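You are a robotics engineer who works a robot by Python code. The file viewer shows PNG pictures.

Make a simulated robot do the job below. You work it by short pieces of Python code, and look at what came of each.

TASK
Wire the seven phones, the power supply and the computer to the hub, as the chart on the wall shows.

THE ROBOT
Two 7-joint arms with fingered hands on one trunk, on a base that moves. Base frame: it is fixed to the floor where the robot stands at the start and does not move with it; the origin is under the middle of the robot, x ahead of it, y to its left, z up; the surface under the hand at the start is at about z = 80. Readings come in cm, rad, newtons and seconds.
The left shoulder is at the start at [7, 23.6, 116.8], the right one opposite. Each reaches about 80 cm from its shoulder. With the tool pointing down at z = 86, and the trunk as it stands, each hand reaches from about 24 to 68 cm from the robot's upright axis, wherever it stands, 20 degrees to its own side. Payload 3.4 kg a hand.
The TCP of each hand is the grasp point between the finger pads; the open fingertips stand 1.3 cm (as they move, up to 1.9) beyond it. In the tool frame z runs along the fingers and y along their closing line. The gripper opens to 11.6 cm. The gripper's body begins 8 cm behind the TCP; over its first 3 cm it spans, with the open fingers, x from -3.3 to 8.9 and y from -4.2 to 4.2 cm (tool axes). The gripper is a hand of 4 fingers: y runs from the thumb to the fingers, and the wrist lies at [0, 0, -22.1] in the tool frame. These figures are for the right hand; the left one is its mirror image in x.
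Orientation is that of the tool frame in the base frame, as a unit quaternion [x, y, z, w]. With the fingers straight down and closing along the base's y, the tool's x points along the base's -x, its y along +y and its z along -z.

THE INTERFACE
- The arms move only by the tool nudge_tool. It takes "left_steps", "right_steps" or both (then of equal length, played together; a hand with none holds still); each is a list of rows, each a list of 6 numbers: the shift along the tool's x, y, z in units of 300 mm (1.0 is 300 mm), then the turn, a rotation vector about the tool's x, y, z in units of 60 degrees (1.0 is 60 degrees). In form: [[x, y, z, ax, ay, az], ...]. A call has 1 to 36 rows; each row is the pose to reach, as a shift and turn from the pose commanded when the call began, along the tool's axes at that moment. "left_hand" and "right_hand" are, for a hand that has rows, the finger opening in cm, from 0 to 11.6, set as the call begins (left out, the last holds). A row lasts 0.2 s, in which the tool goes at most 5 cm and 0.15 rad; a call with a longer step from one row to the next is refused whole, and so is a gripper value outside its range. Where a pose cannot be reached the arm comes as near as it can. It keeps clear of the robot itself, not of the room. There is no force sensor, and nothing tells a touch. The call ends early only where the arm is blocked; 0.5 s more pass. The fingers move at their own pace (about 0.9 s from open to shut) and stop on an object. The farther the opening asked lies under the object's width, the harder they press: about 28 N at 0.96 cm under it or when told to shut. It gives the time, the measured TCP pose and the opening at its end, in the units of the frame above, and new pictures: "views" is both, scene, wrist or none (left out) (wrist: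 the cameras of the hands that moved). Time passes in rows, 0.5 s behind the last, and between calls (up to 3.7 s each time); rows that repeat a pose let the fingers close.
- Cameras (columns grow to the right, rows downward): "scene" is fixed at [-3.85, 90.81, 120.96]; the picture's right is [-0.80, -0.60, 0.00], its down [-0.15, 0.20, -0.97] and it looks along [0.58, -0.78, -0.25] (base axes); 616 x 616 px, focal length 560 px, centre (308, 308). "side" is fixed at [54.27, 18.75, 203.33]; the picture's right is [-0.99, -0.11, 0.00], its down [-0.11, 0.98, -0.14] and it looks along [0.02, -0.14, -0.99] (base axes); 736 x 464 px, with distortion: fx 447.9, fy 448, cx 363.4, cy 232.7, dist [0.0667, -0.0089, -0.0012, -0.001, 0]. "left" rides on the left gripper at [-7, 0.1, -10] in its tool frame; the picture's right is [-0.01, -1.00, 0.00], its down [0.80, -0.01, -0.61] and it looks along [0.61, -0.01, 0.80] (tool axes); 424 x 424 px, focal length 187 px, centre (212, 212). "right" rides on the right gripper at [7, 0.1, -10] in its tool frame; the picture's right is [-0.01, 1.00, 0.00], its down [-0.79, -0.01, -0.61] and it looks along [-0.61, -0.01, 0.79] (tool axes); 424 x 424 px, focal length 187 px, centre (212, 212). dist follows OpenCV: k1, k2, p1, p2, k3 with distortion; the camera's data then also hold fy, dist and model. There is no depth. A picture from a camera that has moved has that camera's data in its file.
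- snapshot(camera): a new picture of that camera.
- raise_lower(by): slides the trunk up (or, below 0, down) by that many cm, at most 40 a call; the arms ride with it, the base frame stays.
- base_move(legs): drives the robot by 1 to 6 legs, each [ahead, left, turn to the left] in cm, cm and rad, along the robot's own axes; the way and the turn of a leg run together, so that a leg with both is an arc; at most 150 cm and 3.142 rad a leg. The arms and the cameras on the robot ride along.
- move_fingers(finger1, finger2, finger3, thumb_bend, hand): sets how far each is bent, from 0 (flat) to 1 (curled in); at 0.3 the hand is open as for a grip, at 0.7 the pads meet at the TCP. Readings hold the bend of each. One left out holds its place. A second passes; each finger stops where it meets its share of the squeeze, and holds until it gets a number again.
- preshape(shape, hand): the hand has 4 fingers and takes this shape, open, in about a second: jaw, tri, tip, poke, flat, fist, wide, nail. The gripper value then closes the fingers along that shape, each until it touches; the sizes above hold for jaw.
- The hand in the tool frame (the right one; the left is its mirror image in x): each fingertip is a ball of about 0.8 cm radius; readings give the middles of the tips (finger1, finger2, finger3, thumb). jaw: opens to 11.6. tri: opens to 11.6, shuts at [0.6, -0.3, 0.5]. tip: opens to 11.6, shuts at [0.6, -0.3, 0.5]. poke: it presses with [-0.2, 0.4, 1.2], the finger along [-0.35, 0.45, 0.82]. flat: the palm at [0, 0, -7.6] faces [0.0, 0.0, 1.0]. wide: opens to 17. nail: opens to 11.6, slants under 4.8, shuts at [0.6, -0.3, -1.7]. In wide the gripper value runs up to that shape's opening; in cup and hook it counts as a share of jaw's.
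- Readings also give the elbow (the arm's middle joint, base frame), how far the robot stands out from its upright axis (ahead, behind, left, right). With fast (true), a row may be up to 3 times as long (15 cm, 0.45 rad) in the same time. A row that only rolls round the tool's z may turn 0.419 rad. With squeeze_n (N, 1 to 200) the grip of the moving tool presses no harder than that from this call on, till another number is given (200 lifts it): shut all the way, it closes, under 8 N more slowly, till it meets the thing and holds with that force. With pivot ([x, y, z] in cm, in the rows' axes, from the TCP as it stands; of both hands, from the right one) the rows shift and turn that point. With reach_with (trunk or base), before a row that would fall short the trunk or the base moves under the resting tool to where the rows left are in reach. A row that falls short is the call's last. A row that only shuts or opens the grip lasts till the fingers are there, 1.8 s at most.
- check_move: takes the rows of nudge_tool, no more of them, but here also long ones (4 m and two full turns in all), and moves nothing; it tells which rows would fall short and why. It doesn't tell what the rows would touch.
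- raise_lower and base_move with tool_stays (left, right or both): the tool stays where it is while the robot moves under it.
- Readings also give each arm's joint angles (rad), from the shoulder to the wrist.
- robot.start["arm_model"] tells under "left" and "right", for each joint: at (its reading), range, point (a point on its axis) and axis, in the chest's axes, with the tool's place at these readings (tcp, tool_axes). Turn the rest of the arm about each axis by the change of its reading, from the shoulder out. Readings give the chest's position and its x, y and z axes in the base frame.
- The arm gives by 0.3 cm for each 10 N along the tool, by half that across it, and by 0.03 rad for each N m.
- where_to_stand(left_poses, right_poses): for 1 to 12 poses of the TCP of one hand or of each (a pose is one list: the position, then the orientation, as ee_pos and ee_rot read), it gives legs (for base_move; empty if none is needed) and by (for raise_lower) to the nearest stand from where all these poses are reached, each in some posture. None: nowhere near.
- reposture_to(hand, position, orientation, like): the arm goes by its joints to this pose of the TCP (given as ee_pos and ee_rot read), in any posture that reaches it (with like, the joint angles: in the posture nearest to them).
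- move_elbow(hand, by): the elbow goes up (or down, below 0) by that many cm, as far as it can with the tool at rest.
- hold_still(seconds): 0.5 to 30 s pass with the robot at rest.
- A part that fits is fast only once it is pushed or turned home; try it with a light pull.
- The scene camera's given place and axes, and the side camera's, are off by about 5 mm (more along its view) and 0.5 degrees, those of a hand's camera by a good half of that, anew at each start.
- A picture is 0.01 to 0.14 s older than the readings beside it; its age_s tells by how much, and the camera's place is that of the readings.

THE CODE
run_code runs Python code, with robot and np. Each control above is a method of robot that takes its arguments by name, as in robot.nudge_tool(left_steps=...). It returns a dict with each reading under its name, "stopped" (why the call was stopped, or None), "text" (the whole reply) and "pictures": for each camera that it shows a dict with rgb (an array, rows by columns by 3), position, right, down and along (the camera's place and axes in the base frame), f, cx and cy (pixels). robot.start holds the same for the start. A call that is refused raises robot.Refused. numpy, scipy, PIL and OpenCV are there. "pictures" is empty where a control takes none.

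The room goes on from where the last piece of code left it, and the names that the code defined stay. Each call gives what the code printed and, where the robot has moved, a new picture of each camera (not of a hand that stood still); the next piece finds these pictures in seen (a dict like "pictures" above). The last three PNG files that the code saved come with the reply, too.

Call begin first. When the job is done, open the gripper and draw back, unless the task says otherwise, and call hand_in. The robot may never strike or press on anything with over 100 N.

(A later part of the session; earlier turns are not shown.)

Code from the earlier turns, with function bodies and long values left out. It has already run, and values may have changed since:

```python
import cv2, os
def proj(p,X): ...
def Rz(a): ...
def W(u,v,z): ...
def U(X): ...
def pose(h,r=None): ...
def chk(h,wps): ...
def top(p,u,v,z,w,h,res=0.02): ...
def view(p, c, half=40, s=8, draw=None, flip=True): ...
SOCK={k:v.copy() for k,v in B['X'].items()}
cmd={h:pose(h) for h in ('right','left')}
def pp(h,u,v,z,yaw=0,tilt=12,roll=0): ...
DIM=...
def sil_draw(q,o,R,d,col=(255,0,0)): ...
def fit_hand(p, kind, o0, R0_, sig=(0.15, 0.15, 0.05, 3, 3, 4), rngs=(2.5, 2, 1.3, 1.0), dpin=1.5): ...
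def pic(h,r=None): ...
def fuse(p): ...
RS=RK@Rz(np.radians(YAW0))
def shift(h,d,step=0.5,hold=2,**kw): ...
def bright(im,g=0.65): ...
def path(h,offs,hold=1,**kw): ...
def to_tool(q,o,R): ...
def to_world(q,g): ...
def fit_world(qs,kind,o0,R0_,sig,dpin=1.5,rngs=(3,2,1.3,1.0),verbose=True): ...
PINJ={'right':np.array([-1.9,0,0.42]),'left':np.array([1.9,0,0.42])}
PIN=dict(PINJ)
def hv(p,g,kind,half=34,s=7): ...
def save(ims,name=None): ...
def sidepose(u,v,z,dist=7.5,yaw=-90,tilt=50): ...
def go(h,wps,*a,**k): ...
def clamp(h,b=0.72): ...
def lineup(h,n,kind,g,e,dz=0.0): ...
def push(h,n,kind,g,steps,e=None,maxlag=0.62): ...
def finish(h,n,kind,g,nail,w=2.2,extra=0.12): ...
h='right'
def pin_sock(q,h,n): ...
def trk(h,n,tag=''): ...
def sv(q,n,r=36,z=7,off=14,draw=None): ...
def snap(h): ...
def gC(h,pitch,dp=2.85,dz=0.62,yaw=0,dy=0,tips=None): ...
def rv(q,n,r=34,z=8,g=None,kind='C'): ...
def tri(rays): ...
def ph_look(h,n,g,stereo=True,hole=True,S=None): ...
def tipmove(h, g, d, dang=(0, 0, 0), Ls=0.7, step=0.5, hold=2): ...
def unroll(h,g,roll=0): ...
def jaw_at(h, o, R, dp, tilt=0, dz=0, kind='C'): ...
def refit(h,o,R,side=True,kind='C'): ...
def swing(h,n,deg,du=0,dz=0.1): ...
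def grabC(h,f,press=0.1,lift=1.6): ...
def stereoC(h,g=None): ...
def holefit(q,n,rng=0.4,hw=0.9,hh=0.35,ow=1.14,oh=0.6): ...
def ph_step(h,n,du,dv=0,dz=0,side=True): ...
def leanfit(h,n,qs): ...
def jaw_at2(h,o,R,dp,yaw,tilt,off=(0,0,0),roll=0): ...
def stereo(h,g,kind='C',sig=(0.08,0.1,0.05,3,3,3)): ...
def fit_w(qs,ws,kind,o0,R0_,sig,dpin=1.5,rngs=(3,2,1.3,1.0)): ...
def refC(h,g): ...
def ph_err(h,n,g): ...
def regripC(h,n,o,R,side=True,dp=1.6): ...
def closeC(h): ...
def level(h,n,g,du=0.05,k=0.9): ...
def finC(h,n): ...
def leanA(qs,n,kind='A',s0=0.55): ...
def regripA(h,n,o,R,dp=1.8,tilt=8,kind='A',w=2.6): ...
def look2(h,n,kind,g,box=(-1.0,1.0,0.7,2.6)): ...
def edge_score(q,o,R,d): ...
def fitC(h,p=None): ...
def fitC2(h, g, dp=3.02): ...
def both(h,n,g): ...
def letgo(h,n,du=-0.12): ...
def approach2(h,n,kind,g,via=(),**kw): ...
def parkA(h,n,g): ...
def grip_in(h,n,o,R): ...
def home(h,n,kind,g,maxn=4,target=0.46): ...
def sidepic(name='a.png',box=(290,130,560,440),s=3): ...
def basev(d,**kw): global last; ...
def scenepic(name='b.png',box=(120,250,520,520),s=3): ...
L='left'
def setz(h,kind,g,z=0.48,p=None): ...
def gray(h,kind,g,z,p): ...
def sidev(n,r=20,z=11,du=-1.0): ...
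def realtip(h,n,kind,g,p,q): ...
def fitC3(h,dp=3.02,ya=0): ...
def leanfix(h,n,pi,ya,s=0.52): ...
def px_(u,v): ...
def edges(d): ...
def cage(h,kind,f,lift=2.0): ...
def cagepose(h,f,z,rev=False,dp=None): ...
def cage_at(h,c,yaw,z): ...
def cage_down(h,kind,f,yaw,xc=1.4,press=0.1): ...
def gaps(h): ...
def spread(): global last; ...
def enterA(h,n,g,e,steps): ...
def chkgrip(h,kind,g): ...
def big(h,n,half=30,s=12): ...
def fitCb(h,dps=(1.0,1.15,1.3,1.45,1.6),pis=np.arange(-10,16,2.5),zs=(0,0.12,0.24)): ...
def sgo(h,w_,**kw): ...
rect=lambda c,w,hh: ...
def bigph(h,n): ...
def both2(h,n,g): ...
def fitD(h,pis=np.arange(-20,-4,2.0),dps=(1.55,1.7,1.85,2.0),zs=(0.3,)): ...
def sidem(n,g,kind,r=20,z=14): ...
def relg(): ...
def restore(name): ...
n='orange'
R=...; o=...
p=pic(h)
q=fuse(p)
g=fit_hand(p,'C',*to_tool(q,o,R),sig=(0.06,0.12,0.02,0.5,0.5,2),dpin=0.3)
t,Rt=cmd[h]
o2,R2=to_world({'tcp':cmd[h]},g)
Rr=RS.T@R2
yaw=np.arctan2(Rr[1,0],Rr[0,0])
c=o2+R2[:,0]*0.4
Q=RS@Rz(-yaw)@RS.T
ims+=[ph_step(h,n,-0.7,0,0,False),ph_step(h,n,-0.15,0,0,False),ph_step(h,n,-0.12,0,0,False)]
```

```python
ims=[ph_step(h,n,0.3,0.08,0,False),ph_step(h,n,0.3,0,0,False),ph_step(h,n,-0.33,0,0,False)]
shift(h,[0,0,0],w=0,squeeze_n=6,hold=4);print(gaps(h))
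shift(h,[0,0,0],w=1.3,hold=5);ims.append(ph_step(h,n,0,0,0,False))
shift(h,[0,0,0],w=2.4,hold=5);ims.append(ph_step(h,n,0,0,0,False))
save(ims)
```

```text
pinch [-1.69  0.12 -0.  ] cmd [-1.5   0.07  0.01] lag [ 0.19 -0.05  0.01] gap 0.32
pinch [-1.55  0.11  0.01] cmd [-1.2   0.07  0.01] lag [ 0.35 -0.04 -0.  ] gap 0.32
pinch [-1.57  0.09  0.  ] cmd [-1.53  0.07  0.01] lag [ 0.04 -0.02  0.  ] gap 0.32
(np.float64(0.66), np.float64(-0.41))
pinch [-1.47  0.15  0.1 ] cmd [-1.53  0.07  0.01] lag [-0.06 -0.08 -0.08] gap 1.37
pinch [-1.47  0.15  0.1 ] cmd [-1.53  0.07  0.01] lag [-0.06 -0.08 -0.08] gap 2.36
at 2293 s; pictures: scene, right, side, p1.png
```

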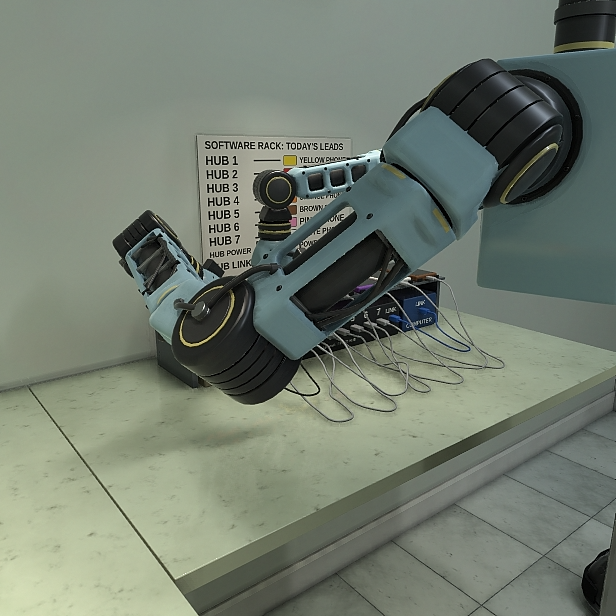

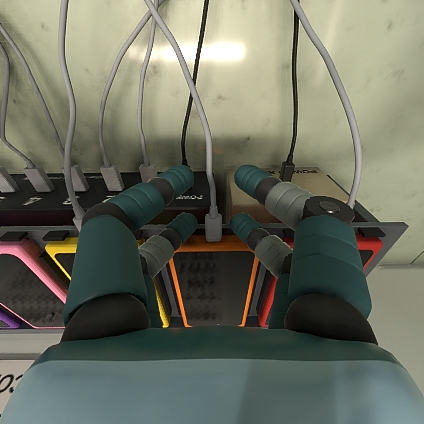

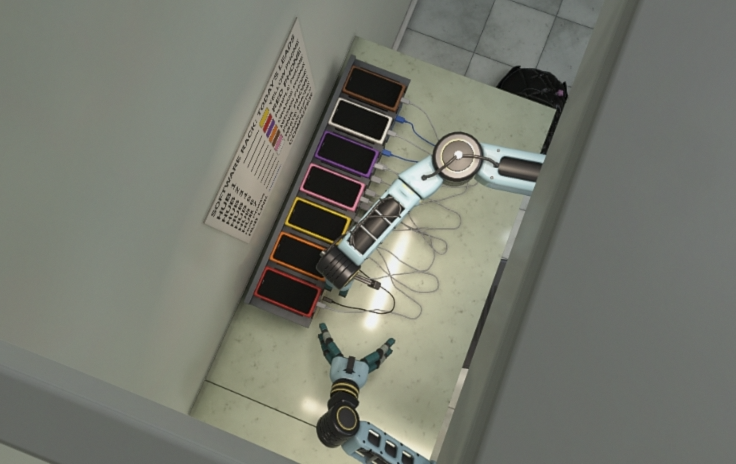

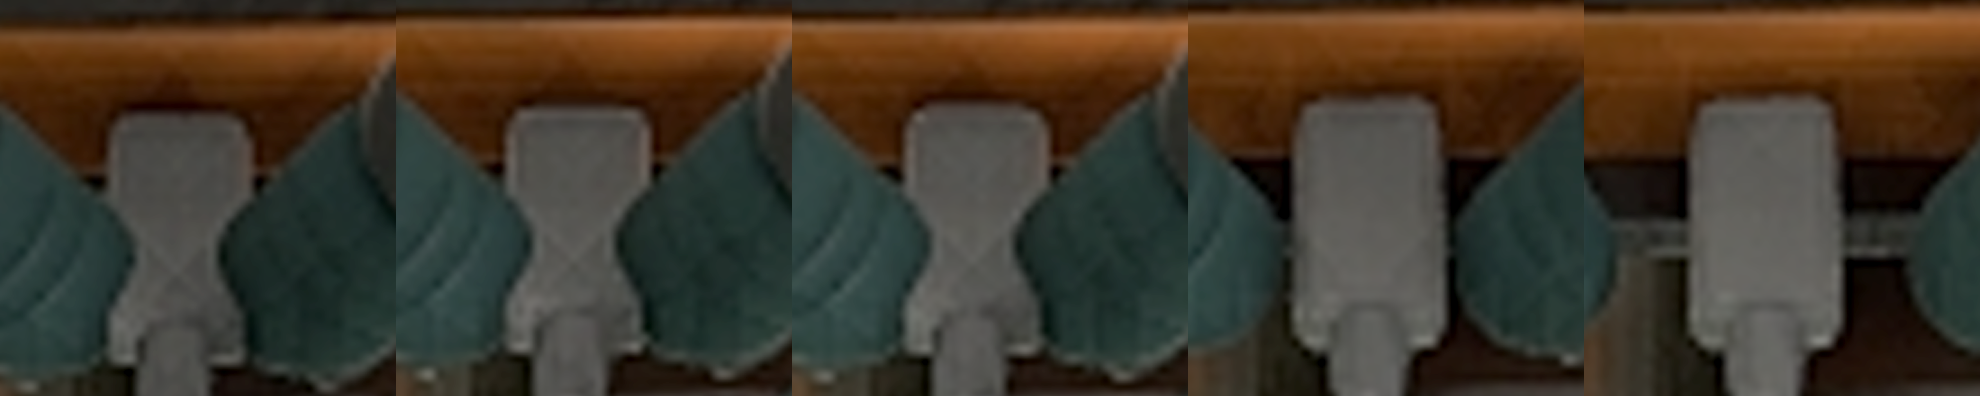

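```python
path(h,[(-0.1,0,0.8),(-0.3,0,1.7),(-0.5,0,2.8)])
im0=bigph(h,n)
sgo(h,[pp(h,55,28.9,99,0,0)],step=1.5)
cmd[L]=pose(L)
sgo(L,[sidepose(47.5,32,98,16,-80,45),pp(L,44,62,103,-70,30)],astep=0.14);sgo(L,[pp(L,30,62,108,0,20)],astep=0.14)
shift(h,[0,0,0],w=9,hold=4)
print(chk(h,[pp(h,62.5,28,98.5,0,0)]))
print(chk(h,[pp(h,62.5,34,98.5,0,0)]))
save([im0])
```

```text
right pinch [54.979 28.953 98.906] err [-0.02   0.051 -0.09 ] deg [-0.02  0.11  0.09]
left pinch [ 43.901  62.002 102.682] err [-0.103 -0.001 -0.324] deg [-0.29  0.27  0.04]
left pinch [ 29.755  61.948 107.789] err [-0.244 -0.055 -0.215] deg [-0.05 -0.11  0.07]
every row is in reach
right fingertips at the last pose, as now bent (base frame): [[65.5, 16.2, 98.5], [69.2, 15.2, 98.5], [66.4, 5.0, 98.5], [62.8, 6.0, 98.5]]
right hand would fall short: row 1 (row 1: the arm is stretched; short by 0.5 cm and 0.0 rad; no clear posture reaches the last pose from here; it does with the base 10.0 cm ahead and 0.0 to the left; it does with the tool turned by [0.122, -0.227, 0.0] rad about the base axes; with reach_with the robot looks for a place from which the rows are in reach)
right fingertips at the last pose, as now bent (base frame): [[67.1, 22.0, 98.5], [70.8, 21.0, 98.5], [68.0, 10.8, 98.5], [64.4, 11.8, 98.5]]
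at 2302 s; pictures: scene, right, left, side, p2.png
```

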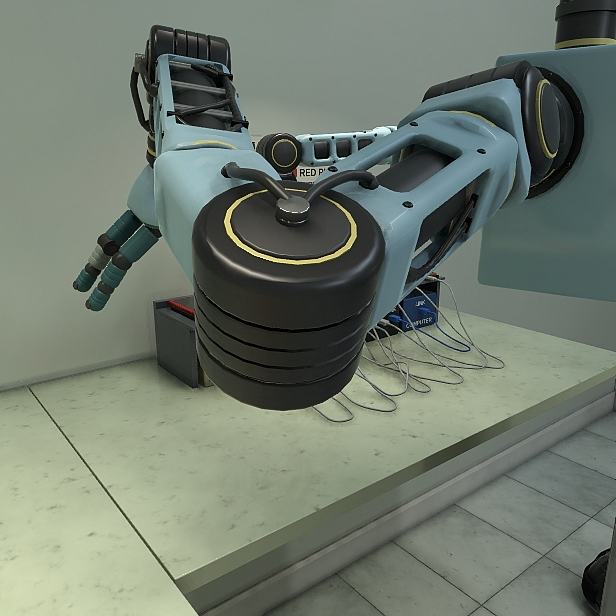

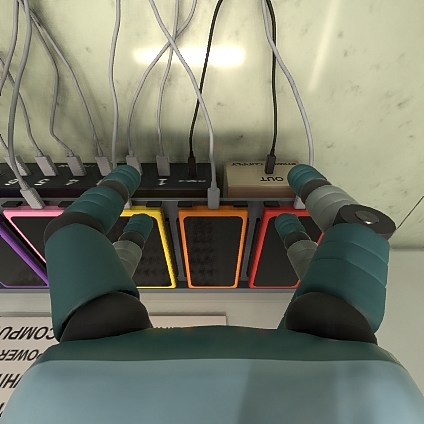

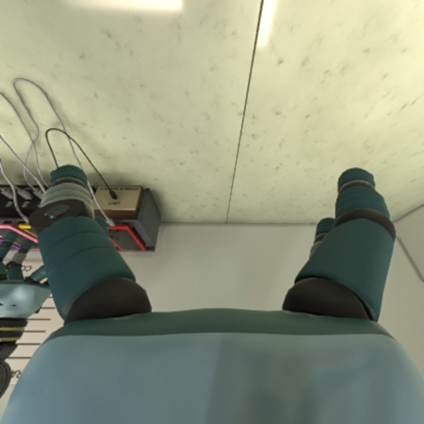

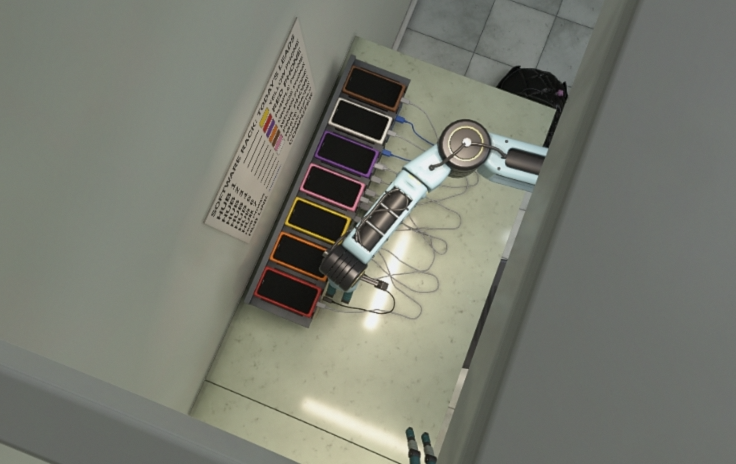

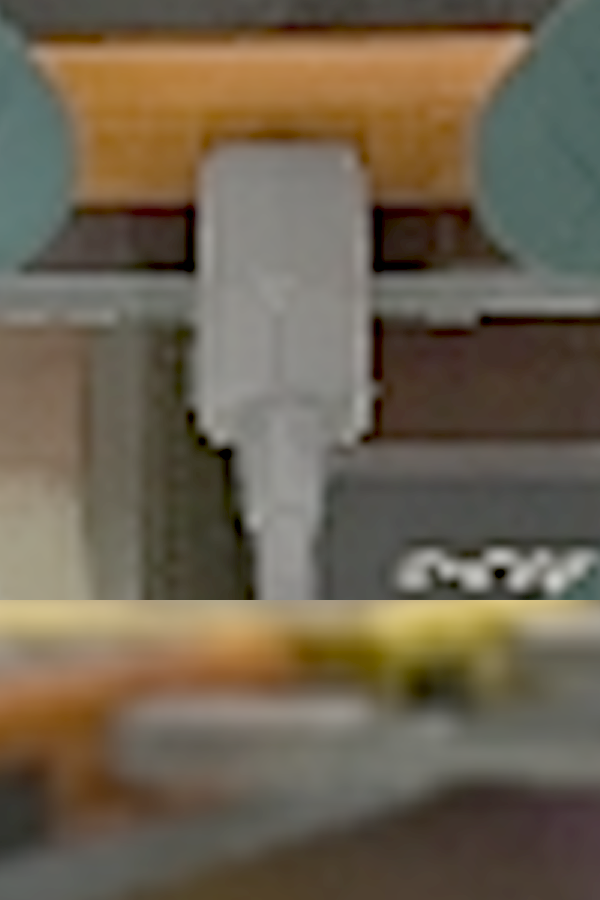

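```python
def phonecheck(nm,u=64.5,z=97.0):
    v=SOCK[nm][1];w_=[pp(h,u,v,z,0,0)]
    sgo(h,w_,step=2.5,quiet=True);q=fuse(pic(h))
    im=top(q,56.8,v,93.1,3.2,4.6,0.0105).copy();y=int(round((im.shape[0]-1)/2-(SOCK[nm][0]-56.8)/0.0105))
    cv2.line(im,(0,y),(25,y),(255,0,0),1);cv2.putText(im,nm,(5,im.shape[0]-8),0,0.6,(0,255,0),1)
    return bright(im,.8),q
def hubcheck(v,w=20,u=61.5,z=98.0):
    sgo(h,[pp(h,u,v,z,0,0)],step=2.5,quiet=True);q=fuse(pic(h))
    im=top(q,56,v,85.25,w,6,0.0125).copy();return bright(im,.6),q
sgo(h,[pp(h,55,24,99,0,0)],quiet=True)
basev(10)
ims=[];hub=[]
for nm in ['red','orange']:
    im,q=phonecheck(nm);ims.append(im)
im,q=hubcheck(31.5);hub.append(im)
im,q=phonecheck('yellow');ims.append(im)
save(ims);save(hub)
```

```text
base [  0.44  30.19 123.01] None
at 2311 s; pictures: scene, right, left, side, p3.png, p4.png
```

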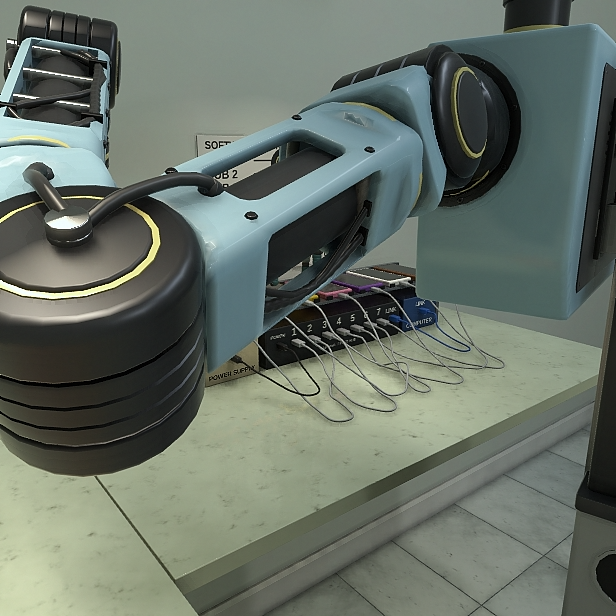

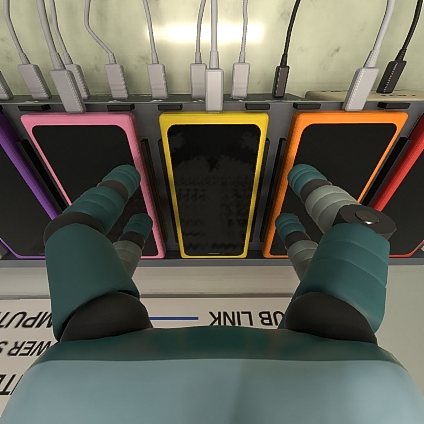

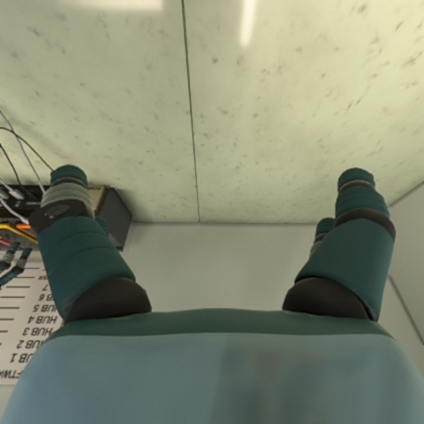

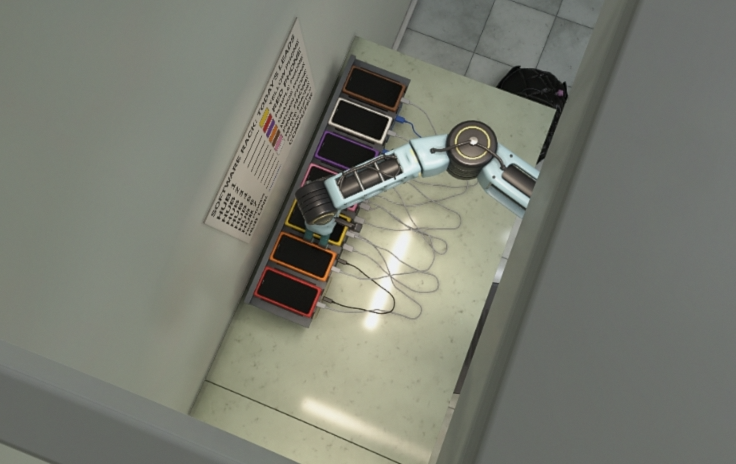

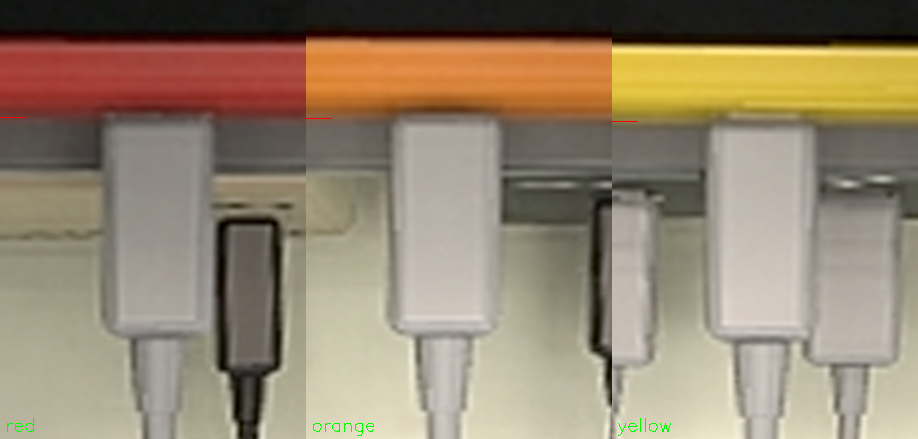

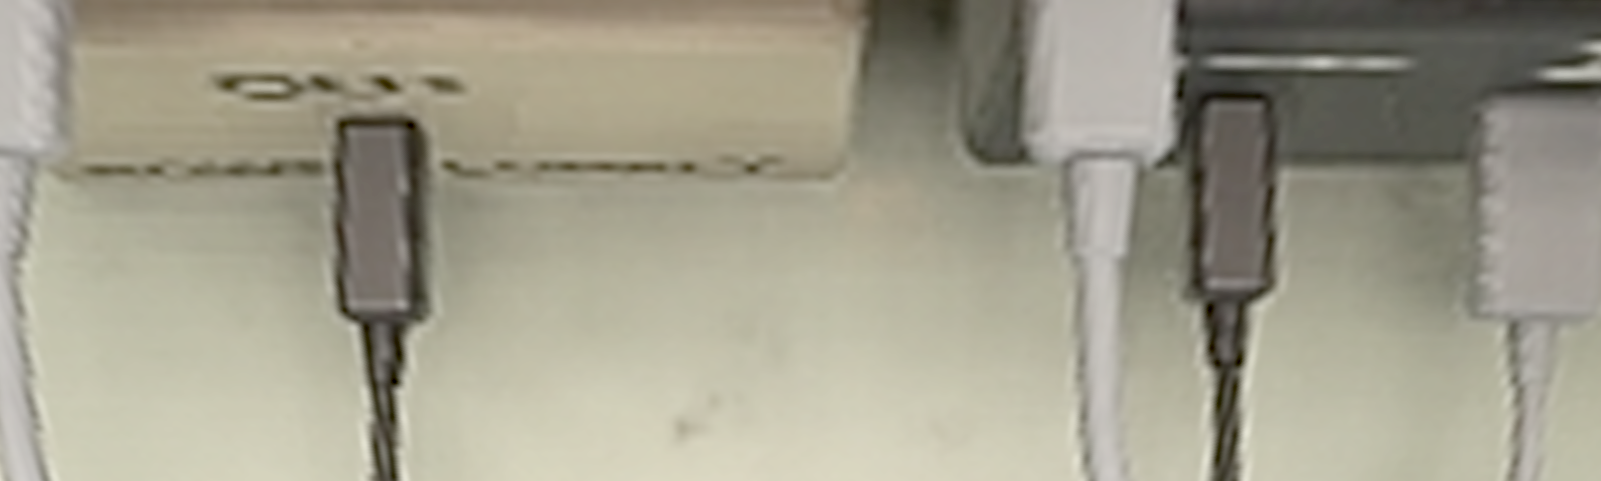

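```python
ims=[];QQ={}
for nm,uf in (('OUT',57.6),('P',57.84)):
    v=SOCK[nm][1]
    for du in (1.5,6.0):
        sgo(h,[pp(h,uf-du+8.9,v-1.2,96.0,0,0)],step=2.5,quiet=True);q=fuse(pic(h));QQ[nm,du]=q;print(nm,U(q['position']).round(2))
        ims.append(bright(top(q,56.3,v,85.37,4.0,5.5,0.009),.6))
save(ims)
```

```text
OUT [ 56.24  35.68 106.44]
OUT [ 51.57  35.72 106.33]
P [ 56.26  24.84 106.31]
P [ 51.54  24.66 106.02]
at 2317 s; pictures: scene, right, side, p5.png
```

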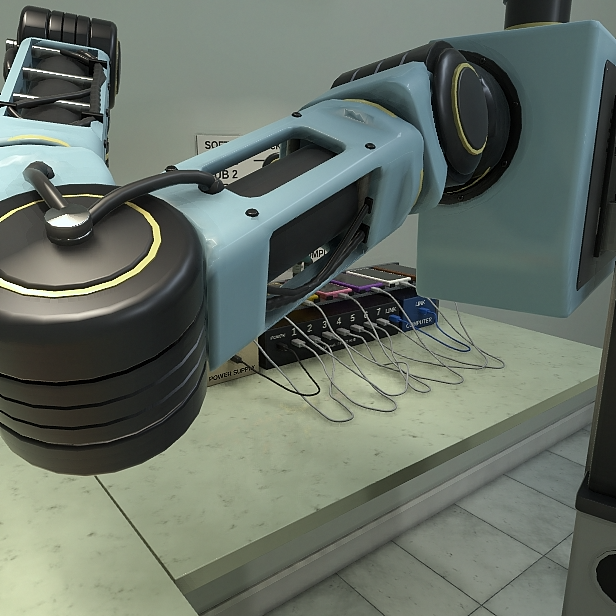

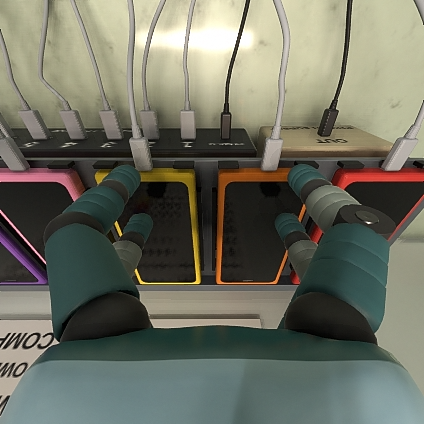

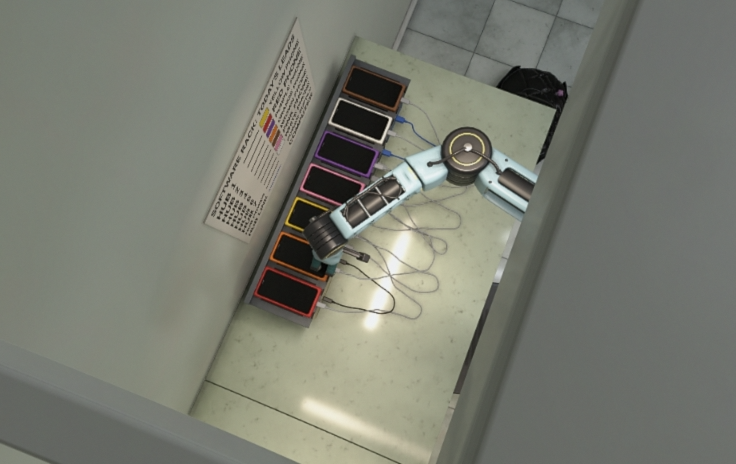

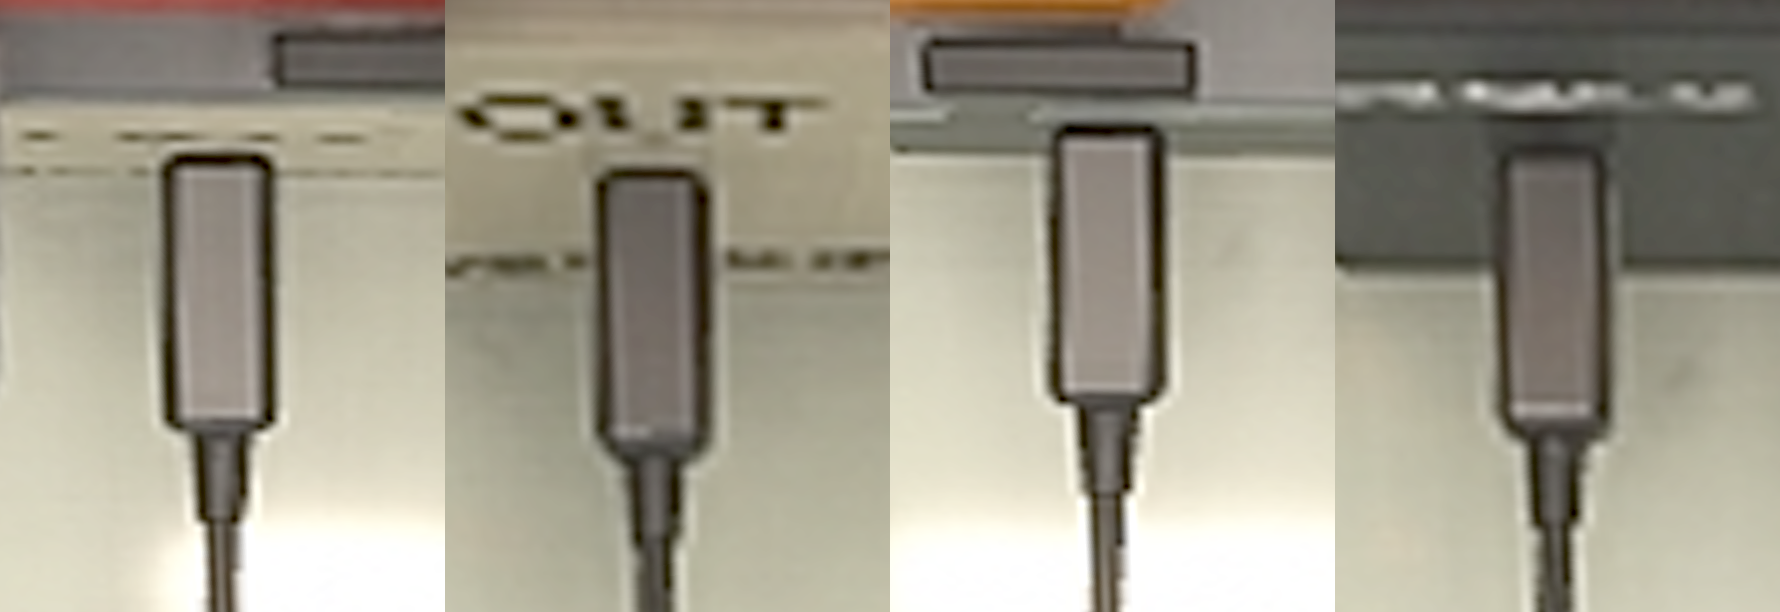

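```python
hub=[];ims=[]
sgo(h,[pp(h,60,20,98,0,0)],quiet=True)
basev(-10)
im,q=hubcheck(16,w=22);hub.append(im)
im,q=phonecheck('pink');ims.append(im)
im,q=phonecheck('purple');ims.append(im)
im,q=hubcheck(2.5,w=22);hub.append(im)
im,q=phonecheck('white');ims.append(im)
im,q=phonecheck('brown');ims.append(im)
im,q=hubcheck(-11.5,w=22);hub.append(im)
save(ims);save([np.vstack(hub)])
```

```text
base [  0.48  20.22 123.23] None
at 2330 s; pictures: scene, right, left, side, p6.png, p0.png
```

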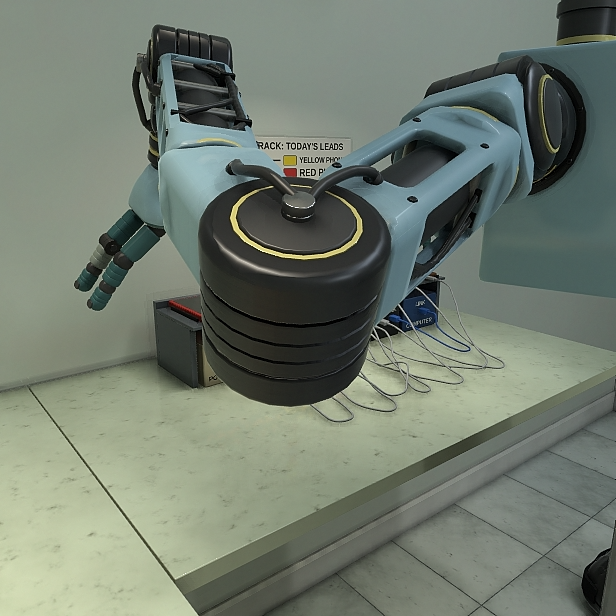

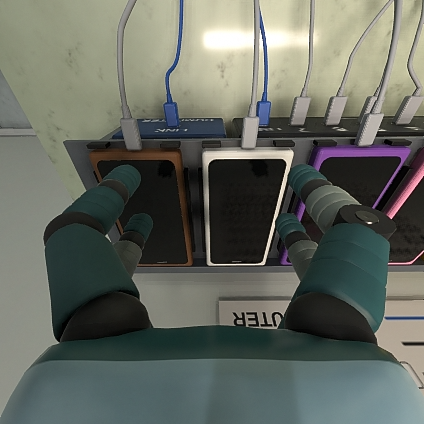

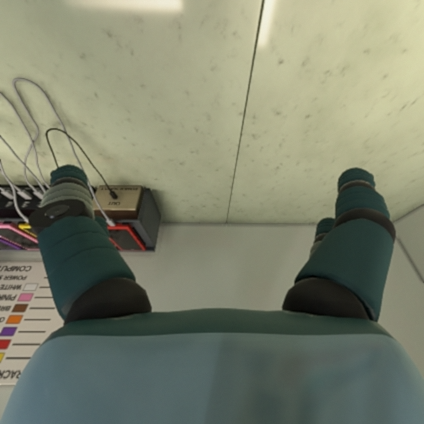

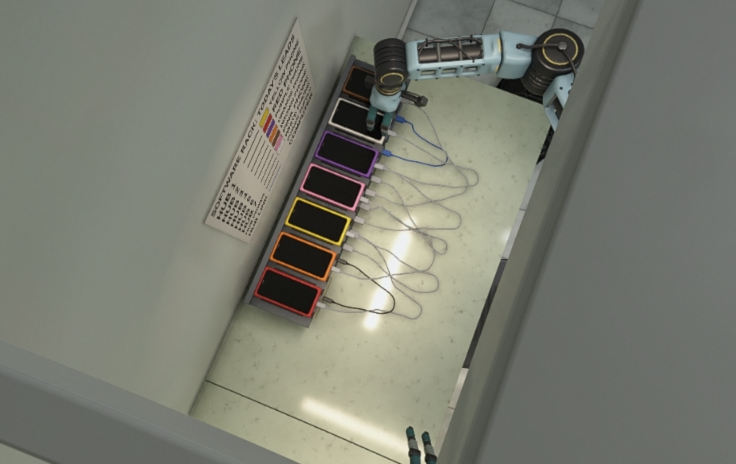

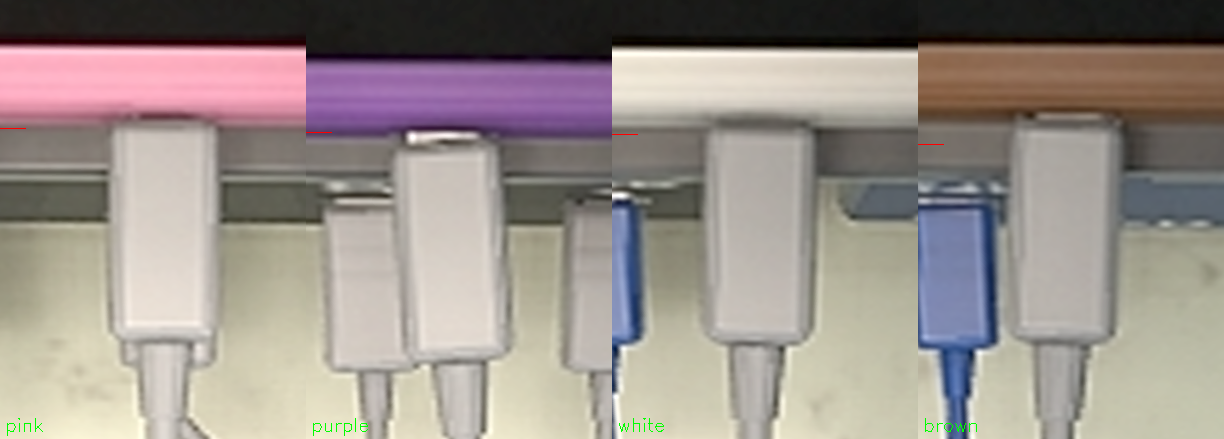

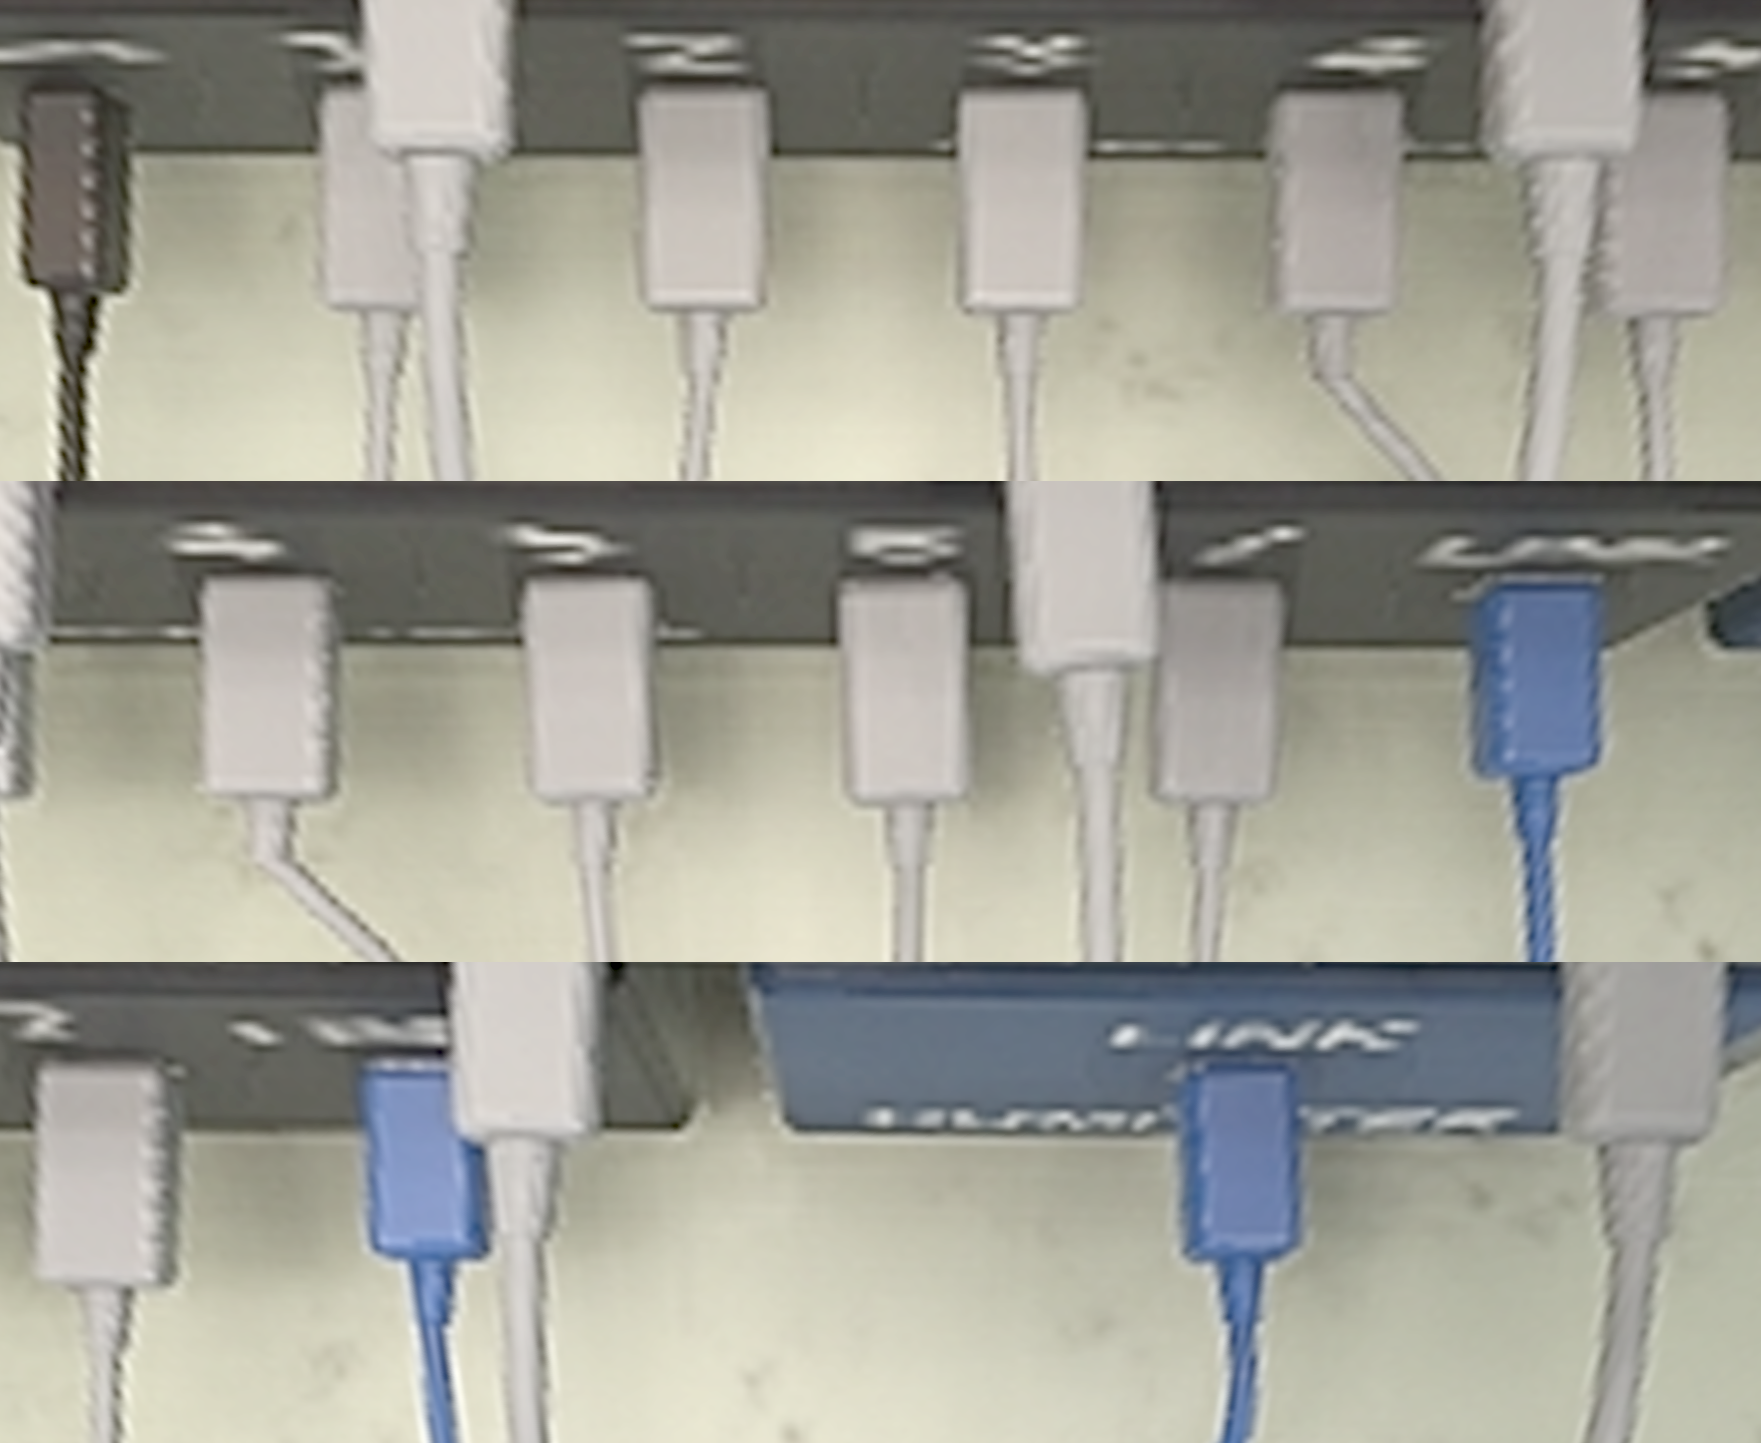

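```python
n='purple'
sgo(h,[pp(h,56,0.6,98.5,0,0)],quiet=True)
robot.preshape(shape='jaw',hand=h);PIN[h]=PINJ[h];shift(h,[0,0,0],w=2.4,squeeze_n=6,hold=5)
R=RS@Rz(np.radians(3.5));o=W(*SOCK[n])+RS@np.array([-0.08,0.05,0])
sgo(h,[jaw_at2(h,o,R,1.6,3,0,(-0.3,0,2.5))],step=1.0,astep=0.07,quiet=True)
q=fuse(pic(h));o,R=fit_world([q],'C',o,R,(0.15,0.15,0.005,0.1,0.1,4),dpin=-0.6,rngs=(3,2,1.3,1));Rr=RS.T@R
print((RS.T@(o-W(*SOCK[n]))).round(2),np.degrees(np.arctan2(Rr[1,0],Rr[0,0])).round(1))
ims=[bright(view(q,proj(q,o-R[:,0]*1)[0],26,9,sil_draw(q,o,R,DIM['C'])),.8)]
go(h,[jaw_at2(h,o,R,1.6,3,0,(-0.1,0,0.9))],step=0.8,astep=0.07,quiet=True)
for k in range(2):
    p=pic(h);q=fuse(p);g=fit_hand(p,'C',*to_tool(q,o,R),sig=(0.06,0.12,0.005,0.2,0.2,2),dpin=-0.5);t=p['tips'];e=g[1].T@((t[1]+t[2])/2-g[0]);print(' pinch in plug',e.round(2));ims.append(hv(p,g,'C'))
    o,R=to_world(q,g)
    if k==0: shift(h,RS.T@(R@(np.array([-1.55,0,-0.02])-e)),step=0.4)
Rr=RS.T@R;print((RS.T@(o-W(*SOCK[n]))).round(2),np.degrees(np.arctan2(Rr[1,0],Rr[0,0])).round(1))
save(ims)
```

```text
fit: shift [-0.047  0.055  0.001] roll,pitch,yaw [-0.   0.  -0.7] n [47] med px 0.33
[-0.13  0.11  0.  ] 2.8
in hand: shift [ 0.012 -0.108  0.001] roll,pitch,yaw [-0.  0.  2.] n 32 med px 0.25
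 pinch in plug [-1.78  0.07  0.75]
in hand: shift [0.081 0.155 0.   ] roll,pitch,yaw [ 0.   0.  -0.9] n 30 med px 0.13
 pinch in plug [-1.62  0.05  0.02]
[-0.04  0.15  0.  ] 3.9
at 2339 s; pictures: scene, right, side, p1.png
```

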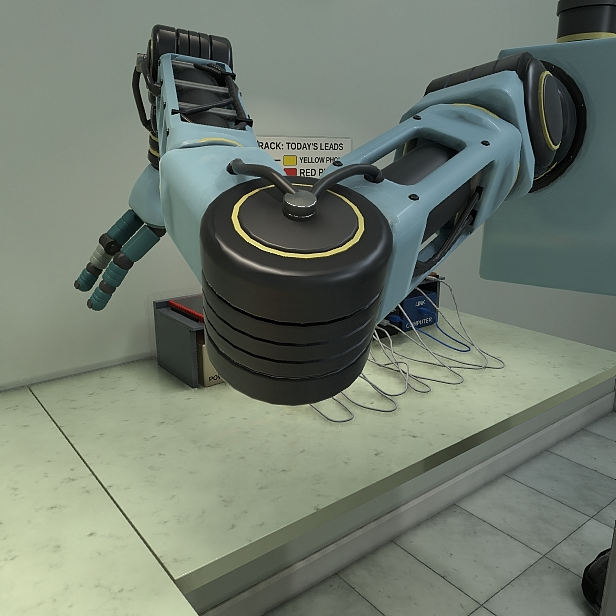

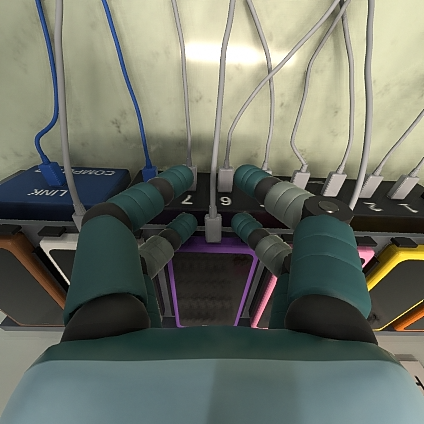

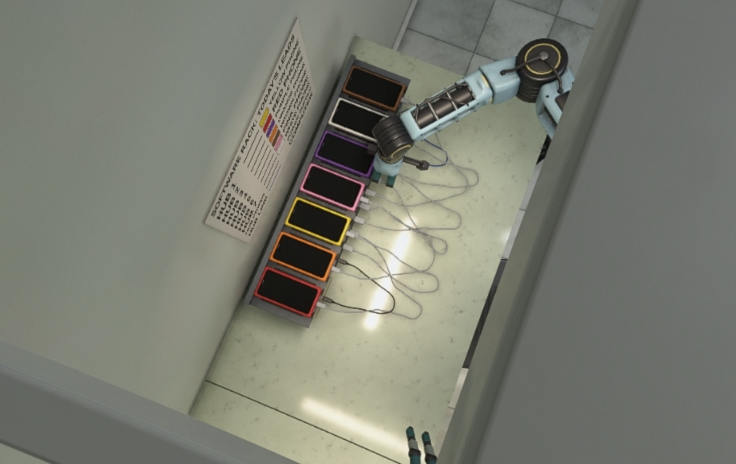

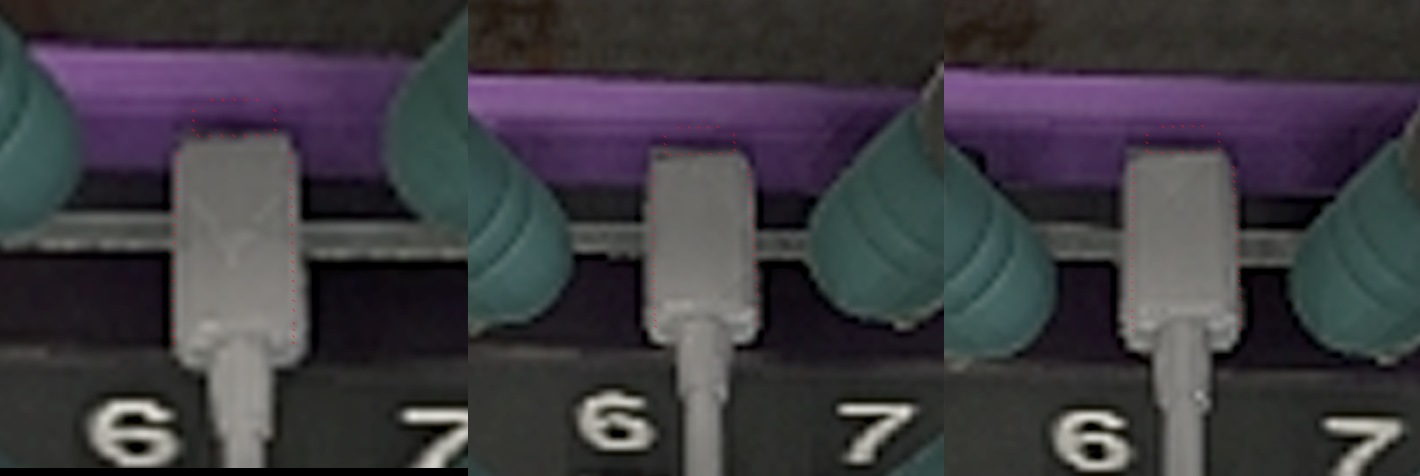

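```python
shift(h,[0,0,0],w=0,squeeze_n=6,hold=7);print(gaps(h))
ims=[ph_step(h,n,0,0,0,False)]
t,Rt=cmd[h];c=t+Rt@PIN[h];Q=RS@Rz(np.radians(-3))@RS.T
go(h,(c+Q@(t-c),Q@Rt),step=0.3,astep=0.03,hold=2,blend=0,quiet=True)
shift(h,[0,0,0],w=0,squeeze_n=200,hold=4);print(gaps(h))
ims+=[ph_step(h,n,0.17,0,0,False) for k in range(4)];save(ims)
```

```text
(np.float64(0.78), np.float64(-0.48))
pinch [-1.63  0.14  0.07] cmd [-1.61 -0.05  0.13] lag [ 0.02 -0.19  0.05] gap 0.78
(np.float64(0.49), np.float64(-0.7))
pinch [-1.6  -0.06 -0.02] cmd [-1.44 -0.05  0.13] lag [0.15 0.01 0.14] gap 0.49
pinch [-1.51 -0.04  0.07] cmd [-1.27 -0.05  0.13] lag [ 0.23 -0.01  0.05] gap 0.49
pinch [-1.45  0.04  0.01] cmd [-1.1  -0.05  0.13] lag [ 0.35 -0.09  0.11] gap 0.49
pinch [-1.42  0.07 -0.01] cmd [-0.93 -0.05  0.13] lag [ 0.49 -0.12  0.12] gap 0.49
at 2347 s; pictures: scene, right, side, p2.png
```

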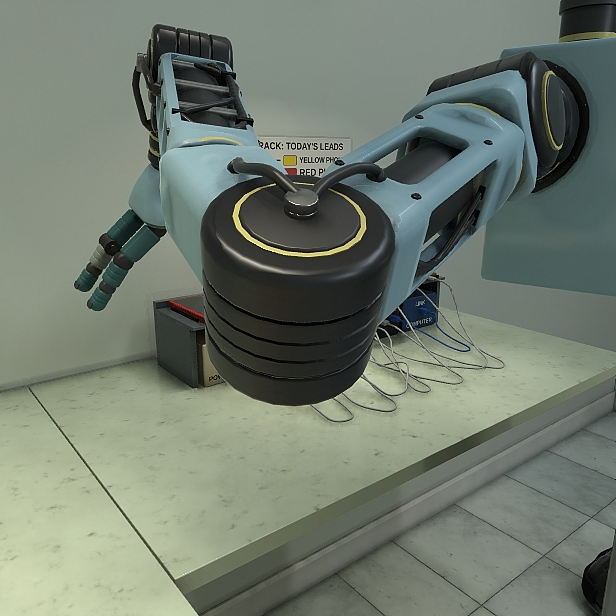

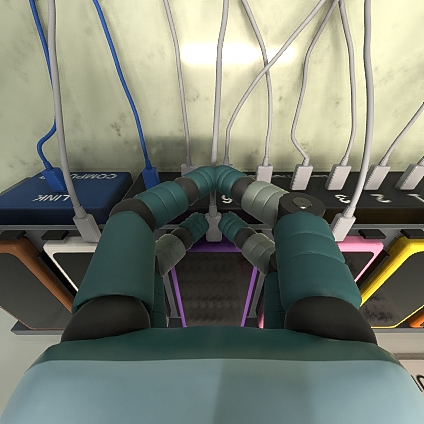

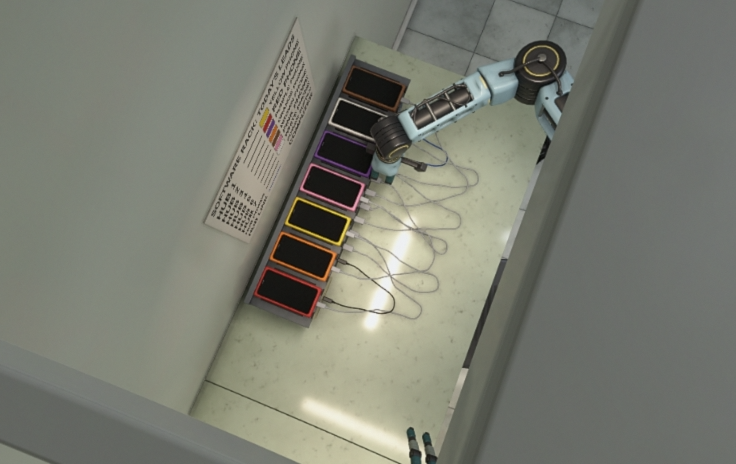

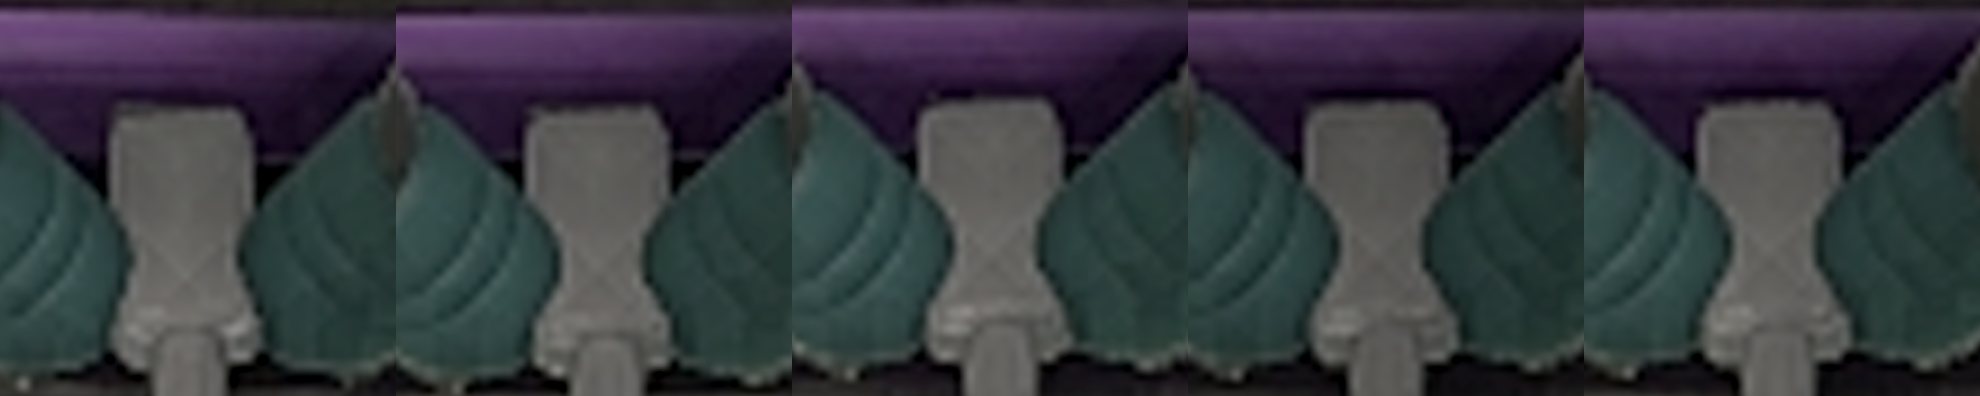

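```python
ims=[ph_step(h,n,0.0,0.14,-0.06,False),ph_step(h,n,0.12,0,0,False)]
q=fuse(pic(h));lag=(RS.T@(cmd[h][0]-q['tcp'][0]))[0]
ims.append(ph_step(h,n,-lag+0.05,0,0,False))
shift(h,[0,0,0],w=0,squeeze_n=6,hold=4);print(gaps(h))
shift(h,[0,0,0],w=1.3,hold=5);ims.append(ph_step(h,n,0,0,0,False))
shift(h,[0,0,0],w=2.4,hold=5);ims.append(ph_step(h,n,0,0,0,False))
save(ims)
```

```text
pinch [-1.36  0.06 -0.01] cmd [-0.93  0.09  0.07] lag [0.43 0.03 0.06] gap 0.49
pinch [-1.29  0.04  0.08] cmd [-0.81  0.09  0.07] lag [ 0.47  0.05 -0.03] gap 0.49
pinch [-1.33  0.04  0.08] cmd [-1.24  0.09  0.07] lag [ 0.1   0.04 -0.02] gap 0.49
(np.float64(0.75), np.float64(-0.36))
pinch [-1.14  0.03  0.  ] cmd [-1.24  0.09  0.07] lag [-0.1   0.05  0.06] gap 1.4
pinch [-1.14  0.03  0.  ] cmd [-1.24  0.09  0.07] lag [-0.1   0.05  0.06] gap 2.38
at 2355 s; pictures: scene, right, side, p3.png
```

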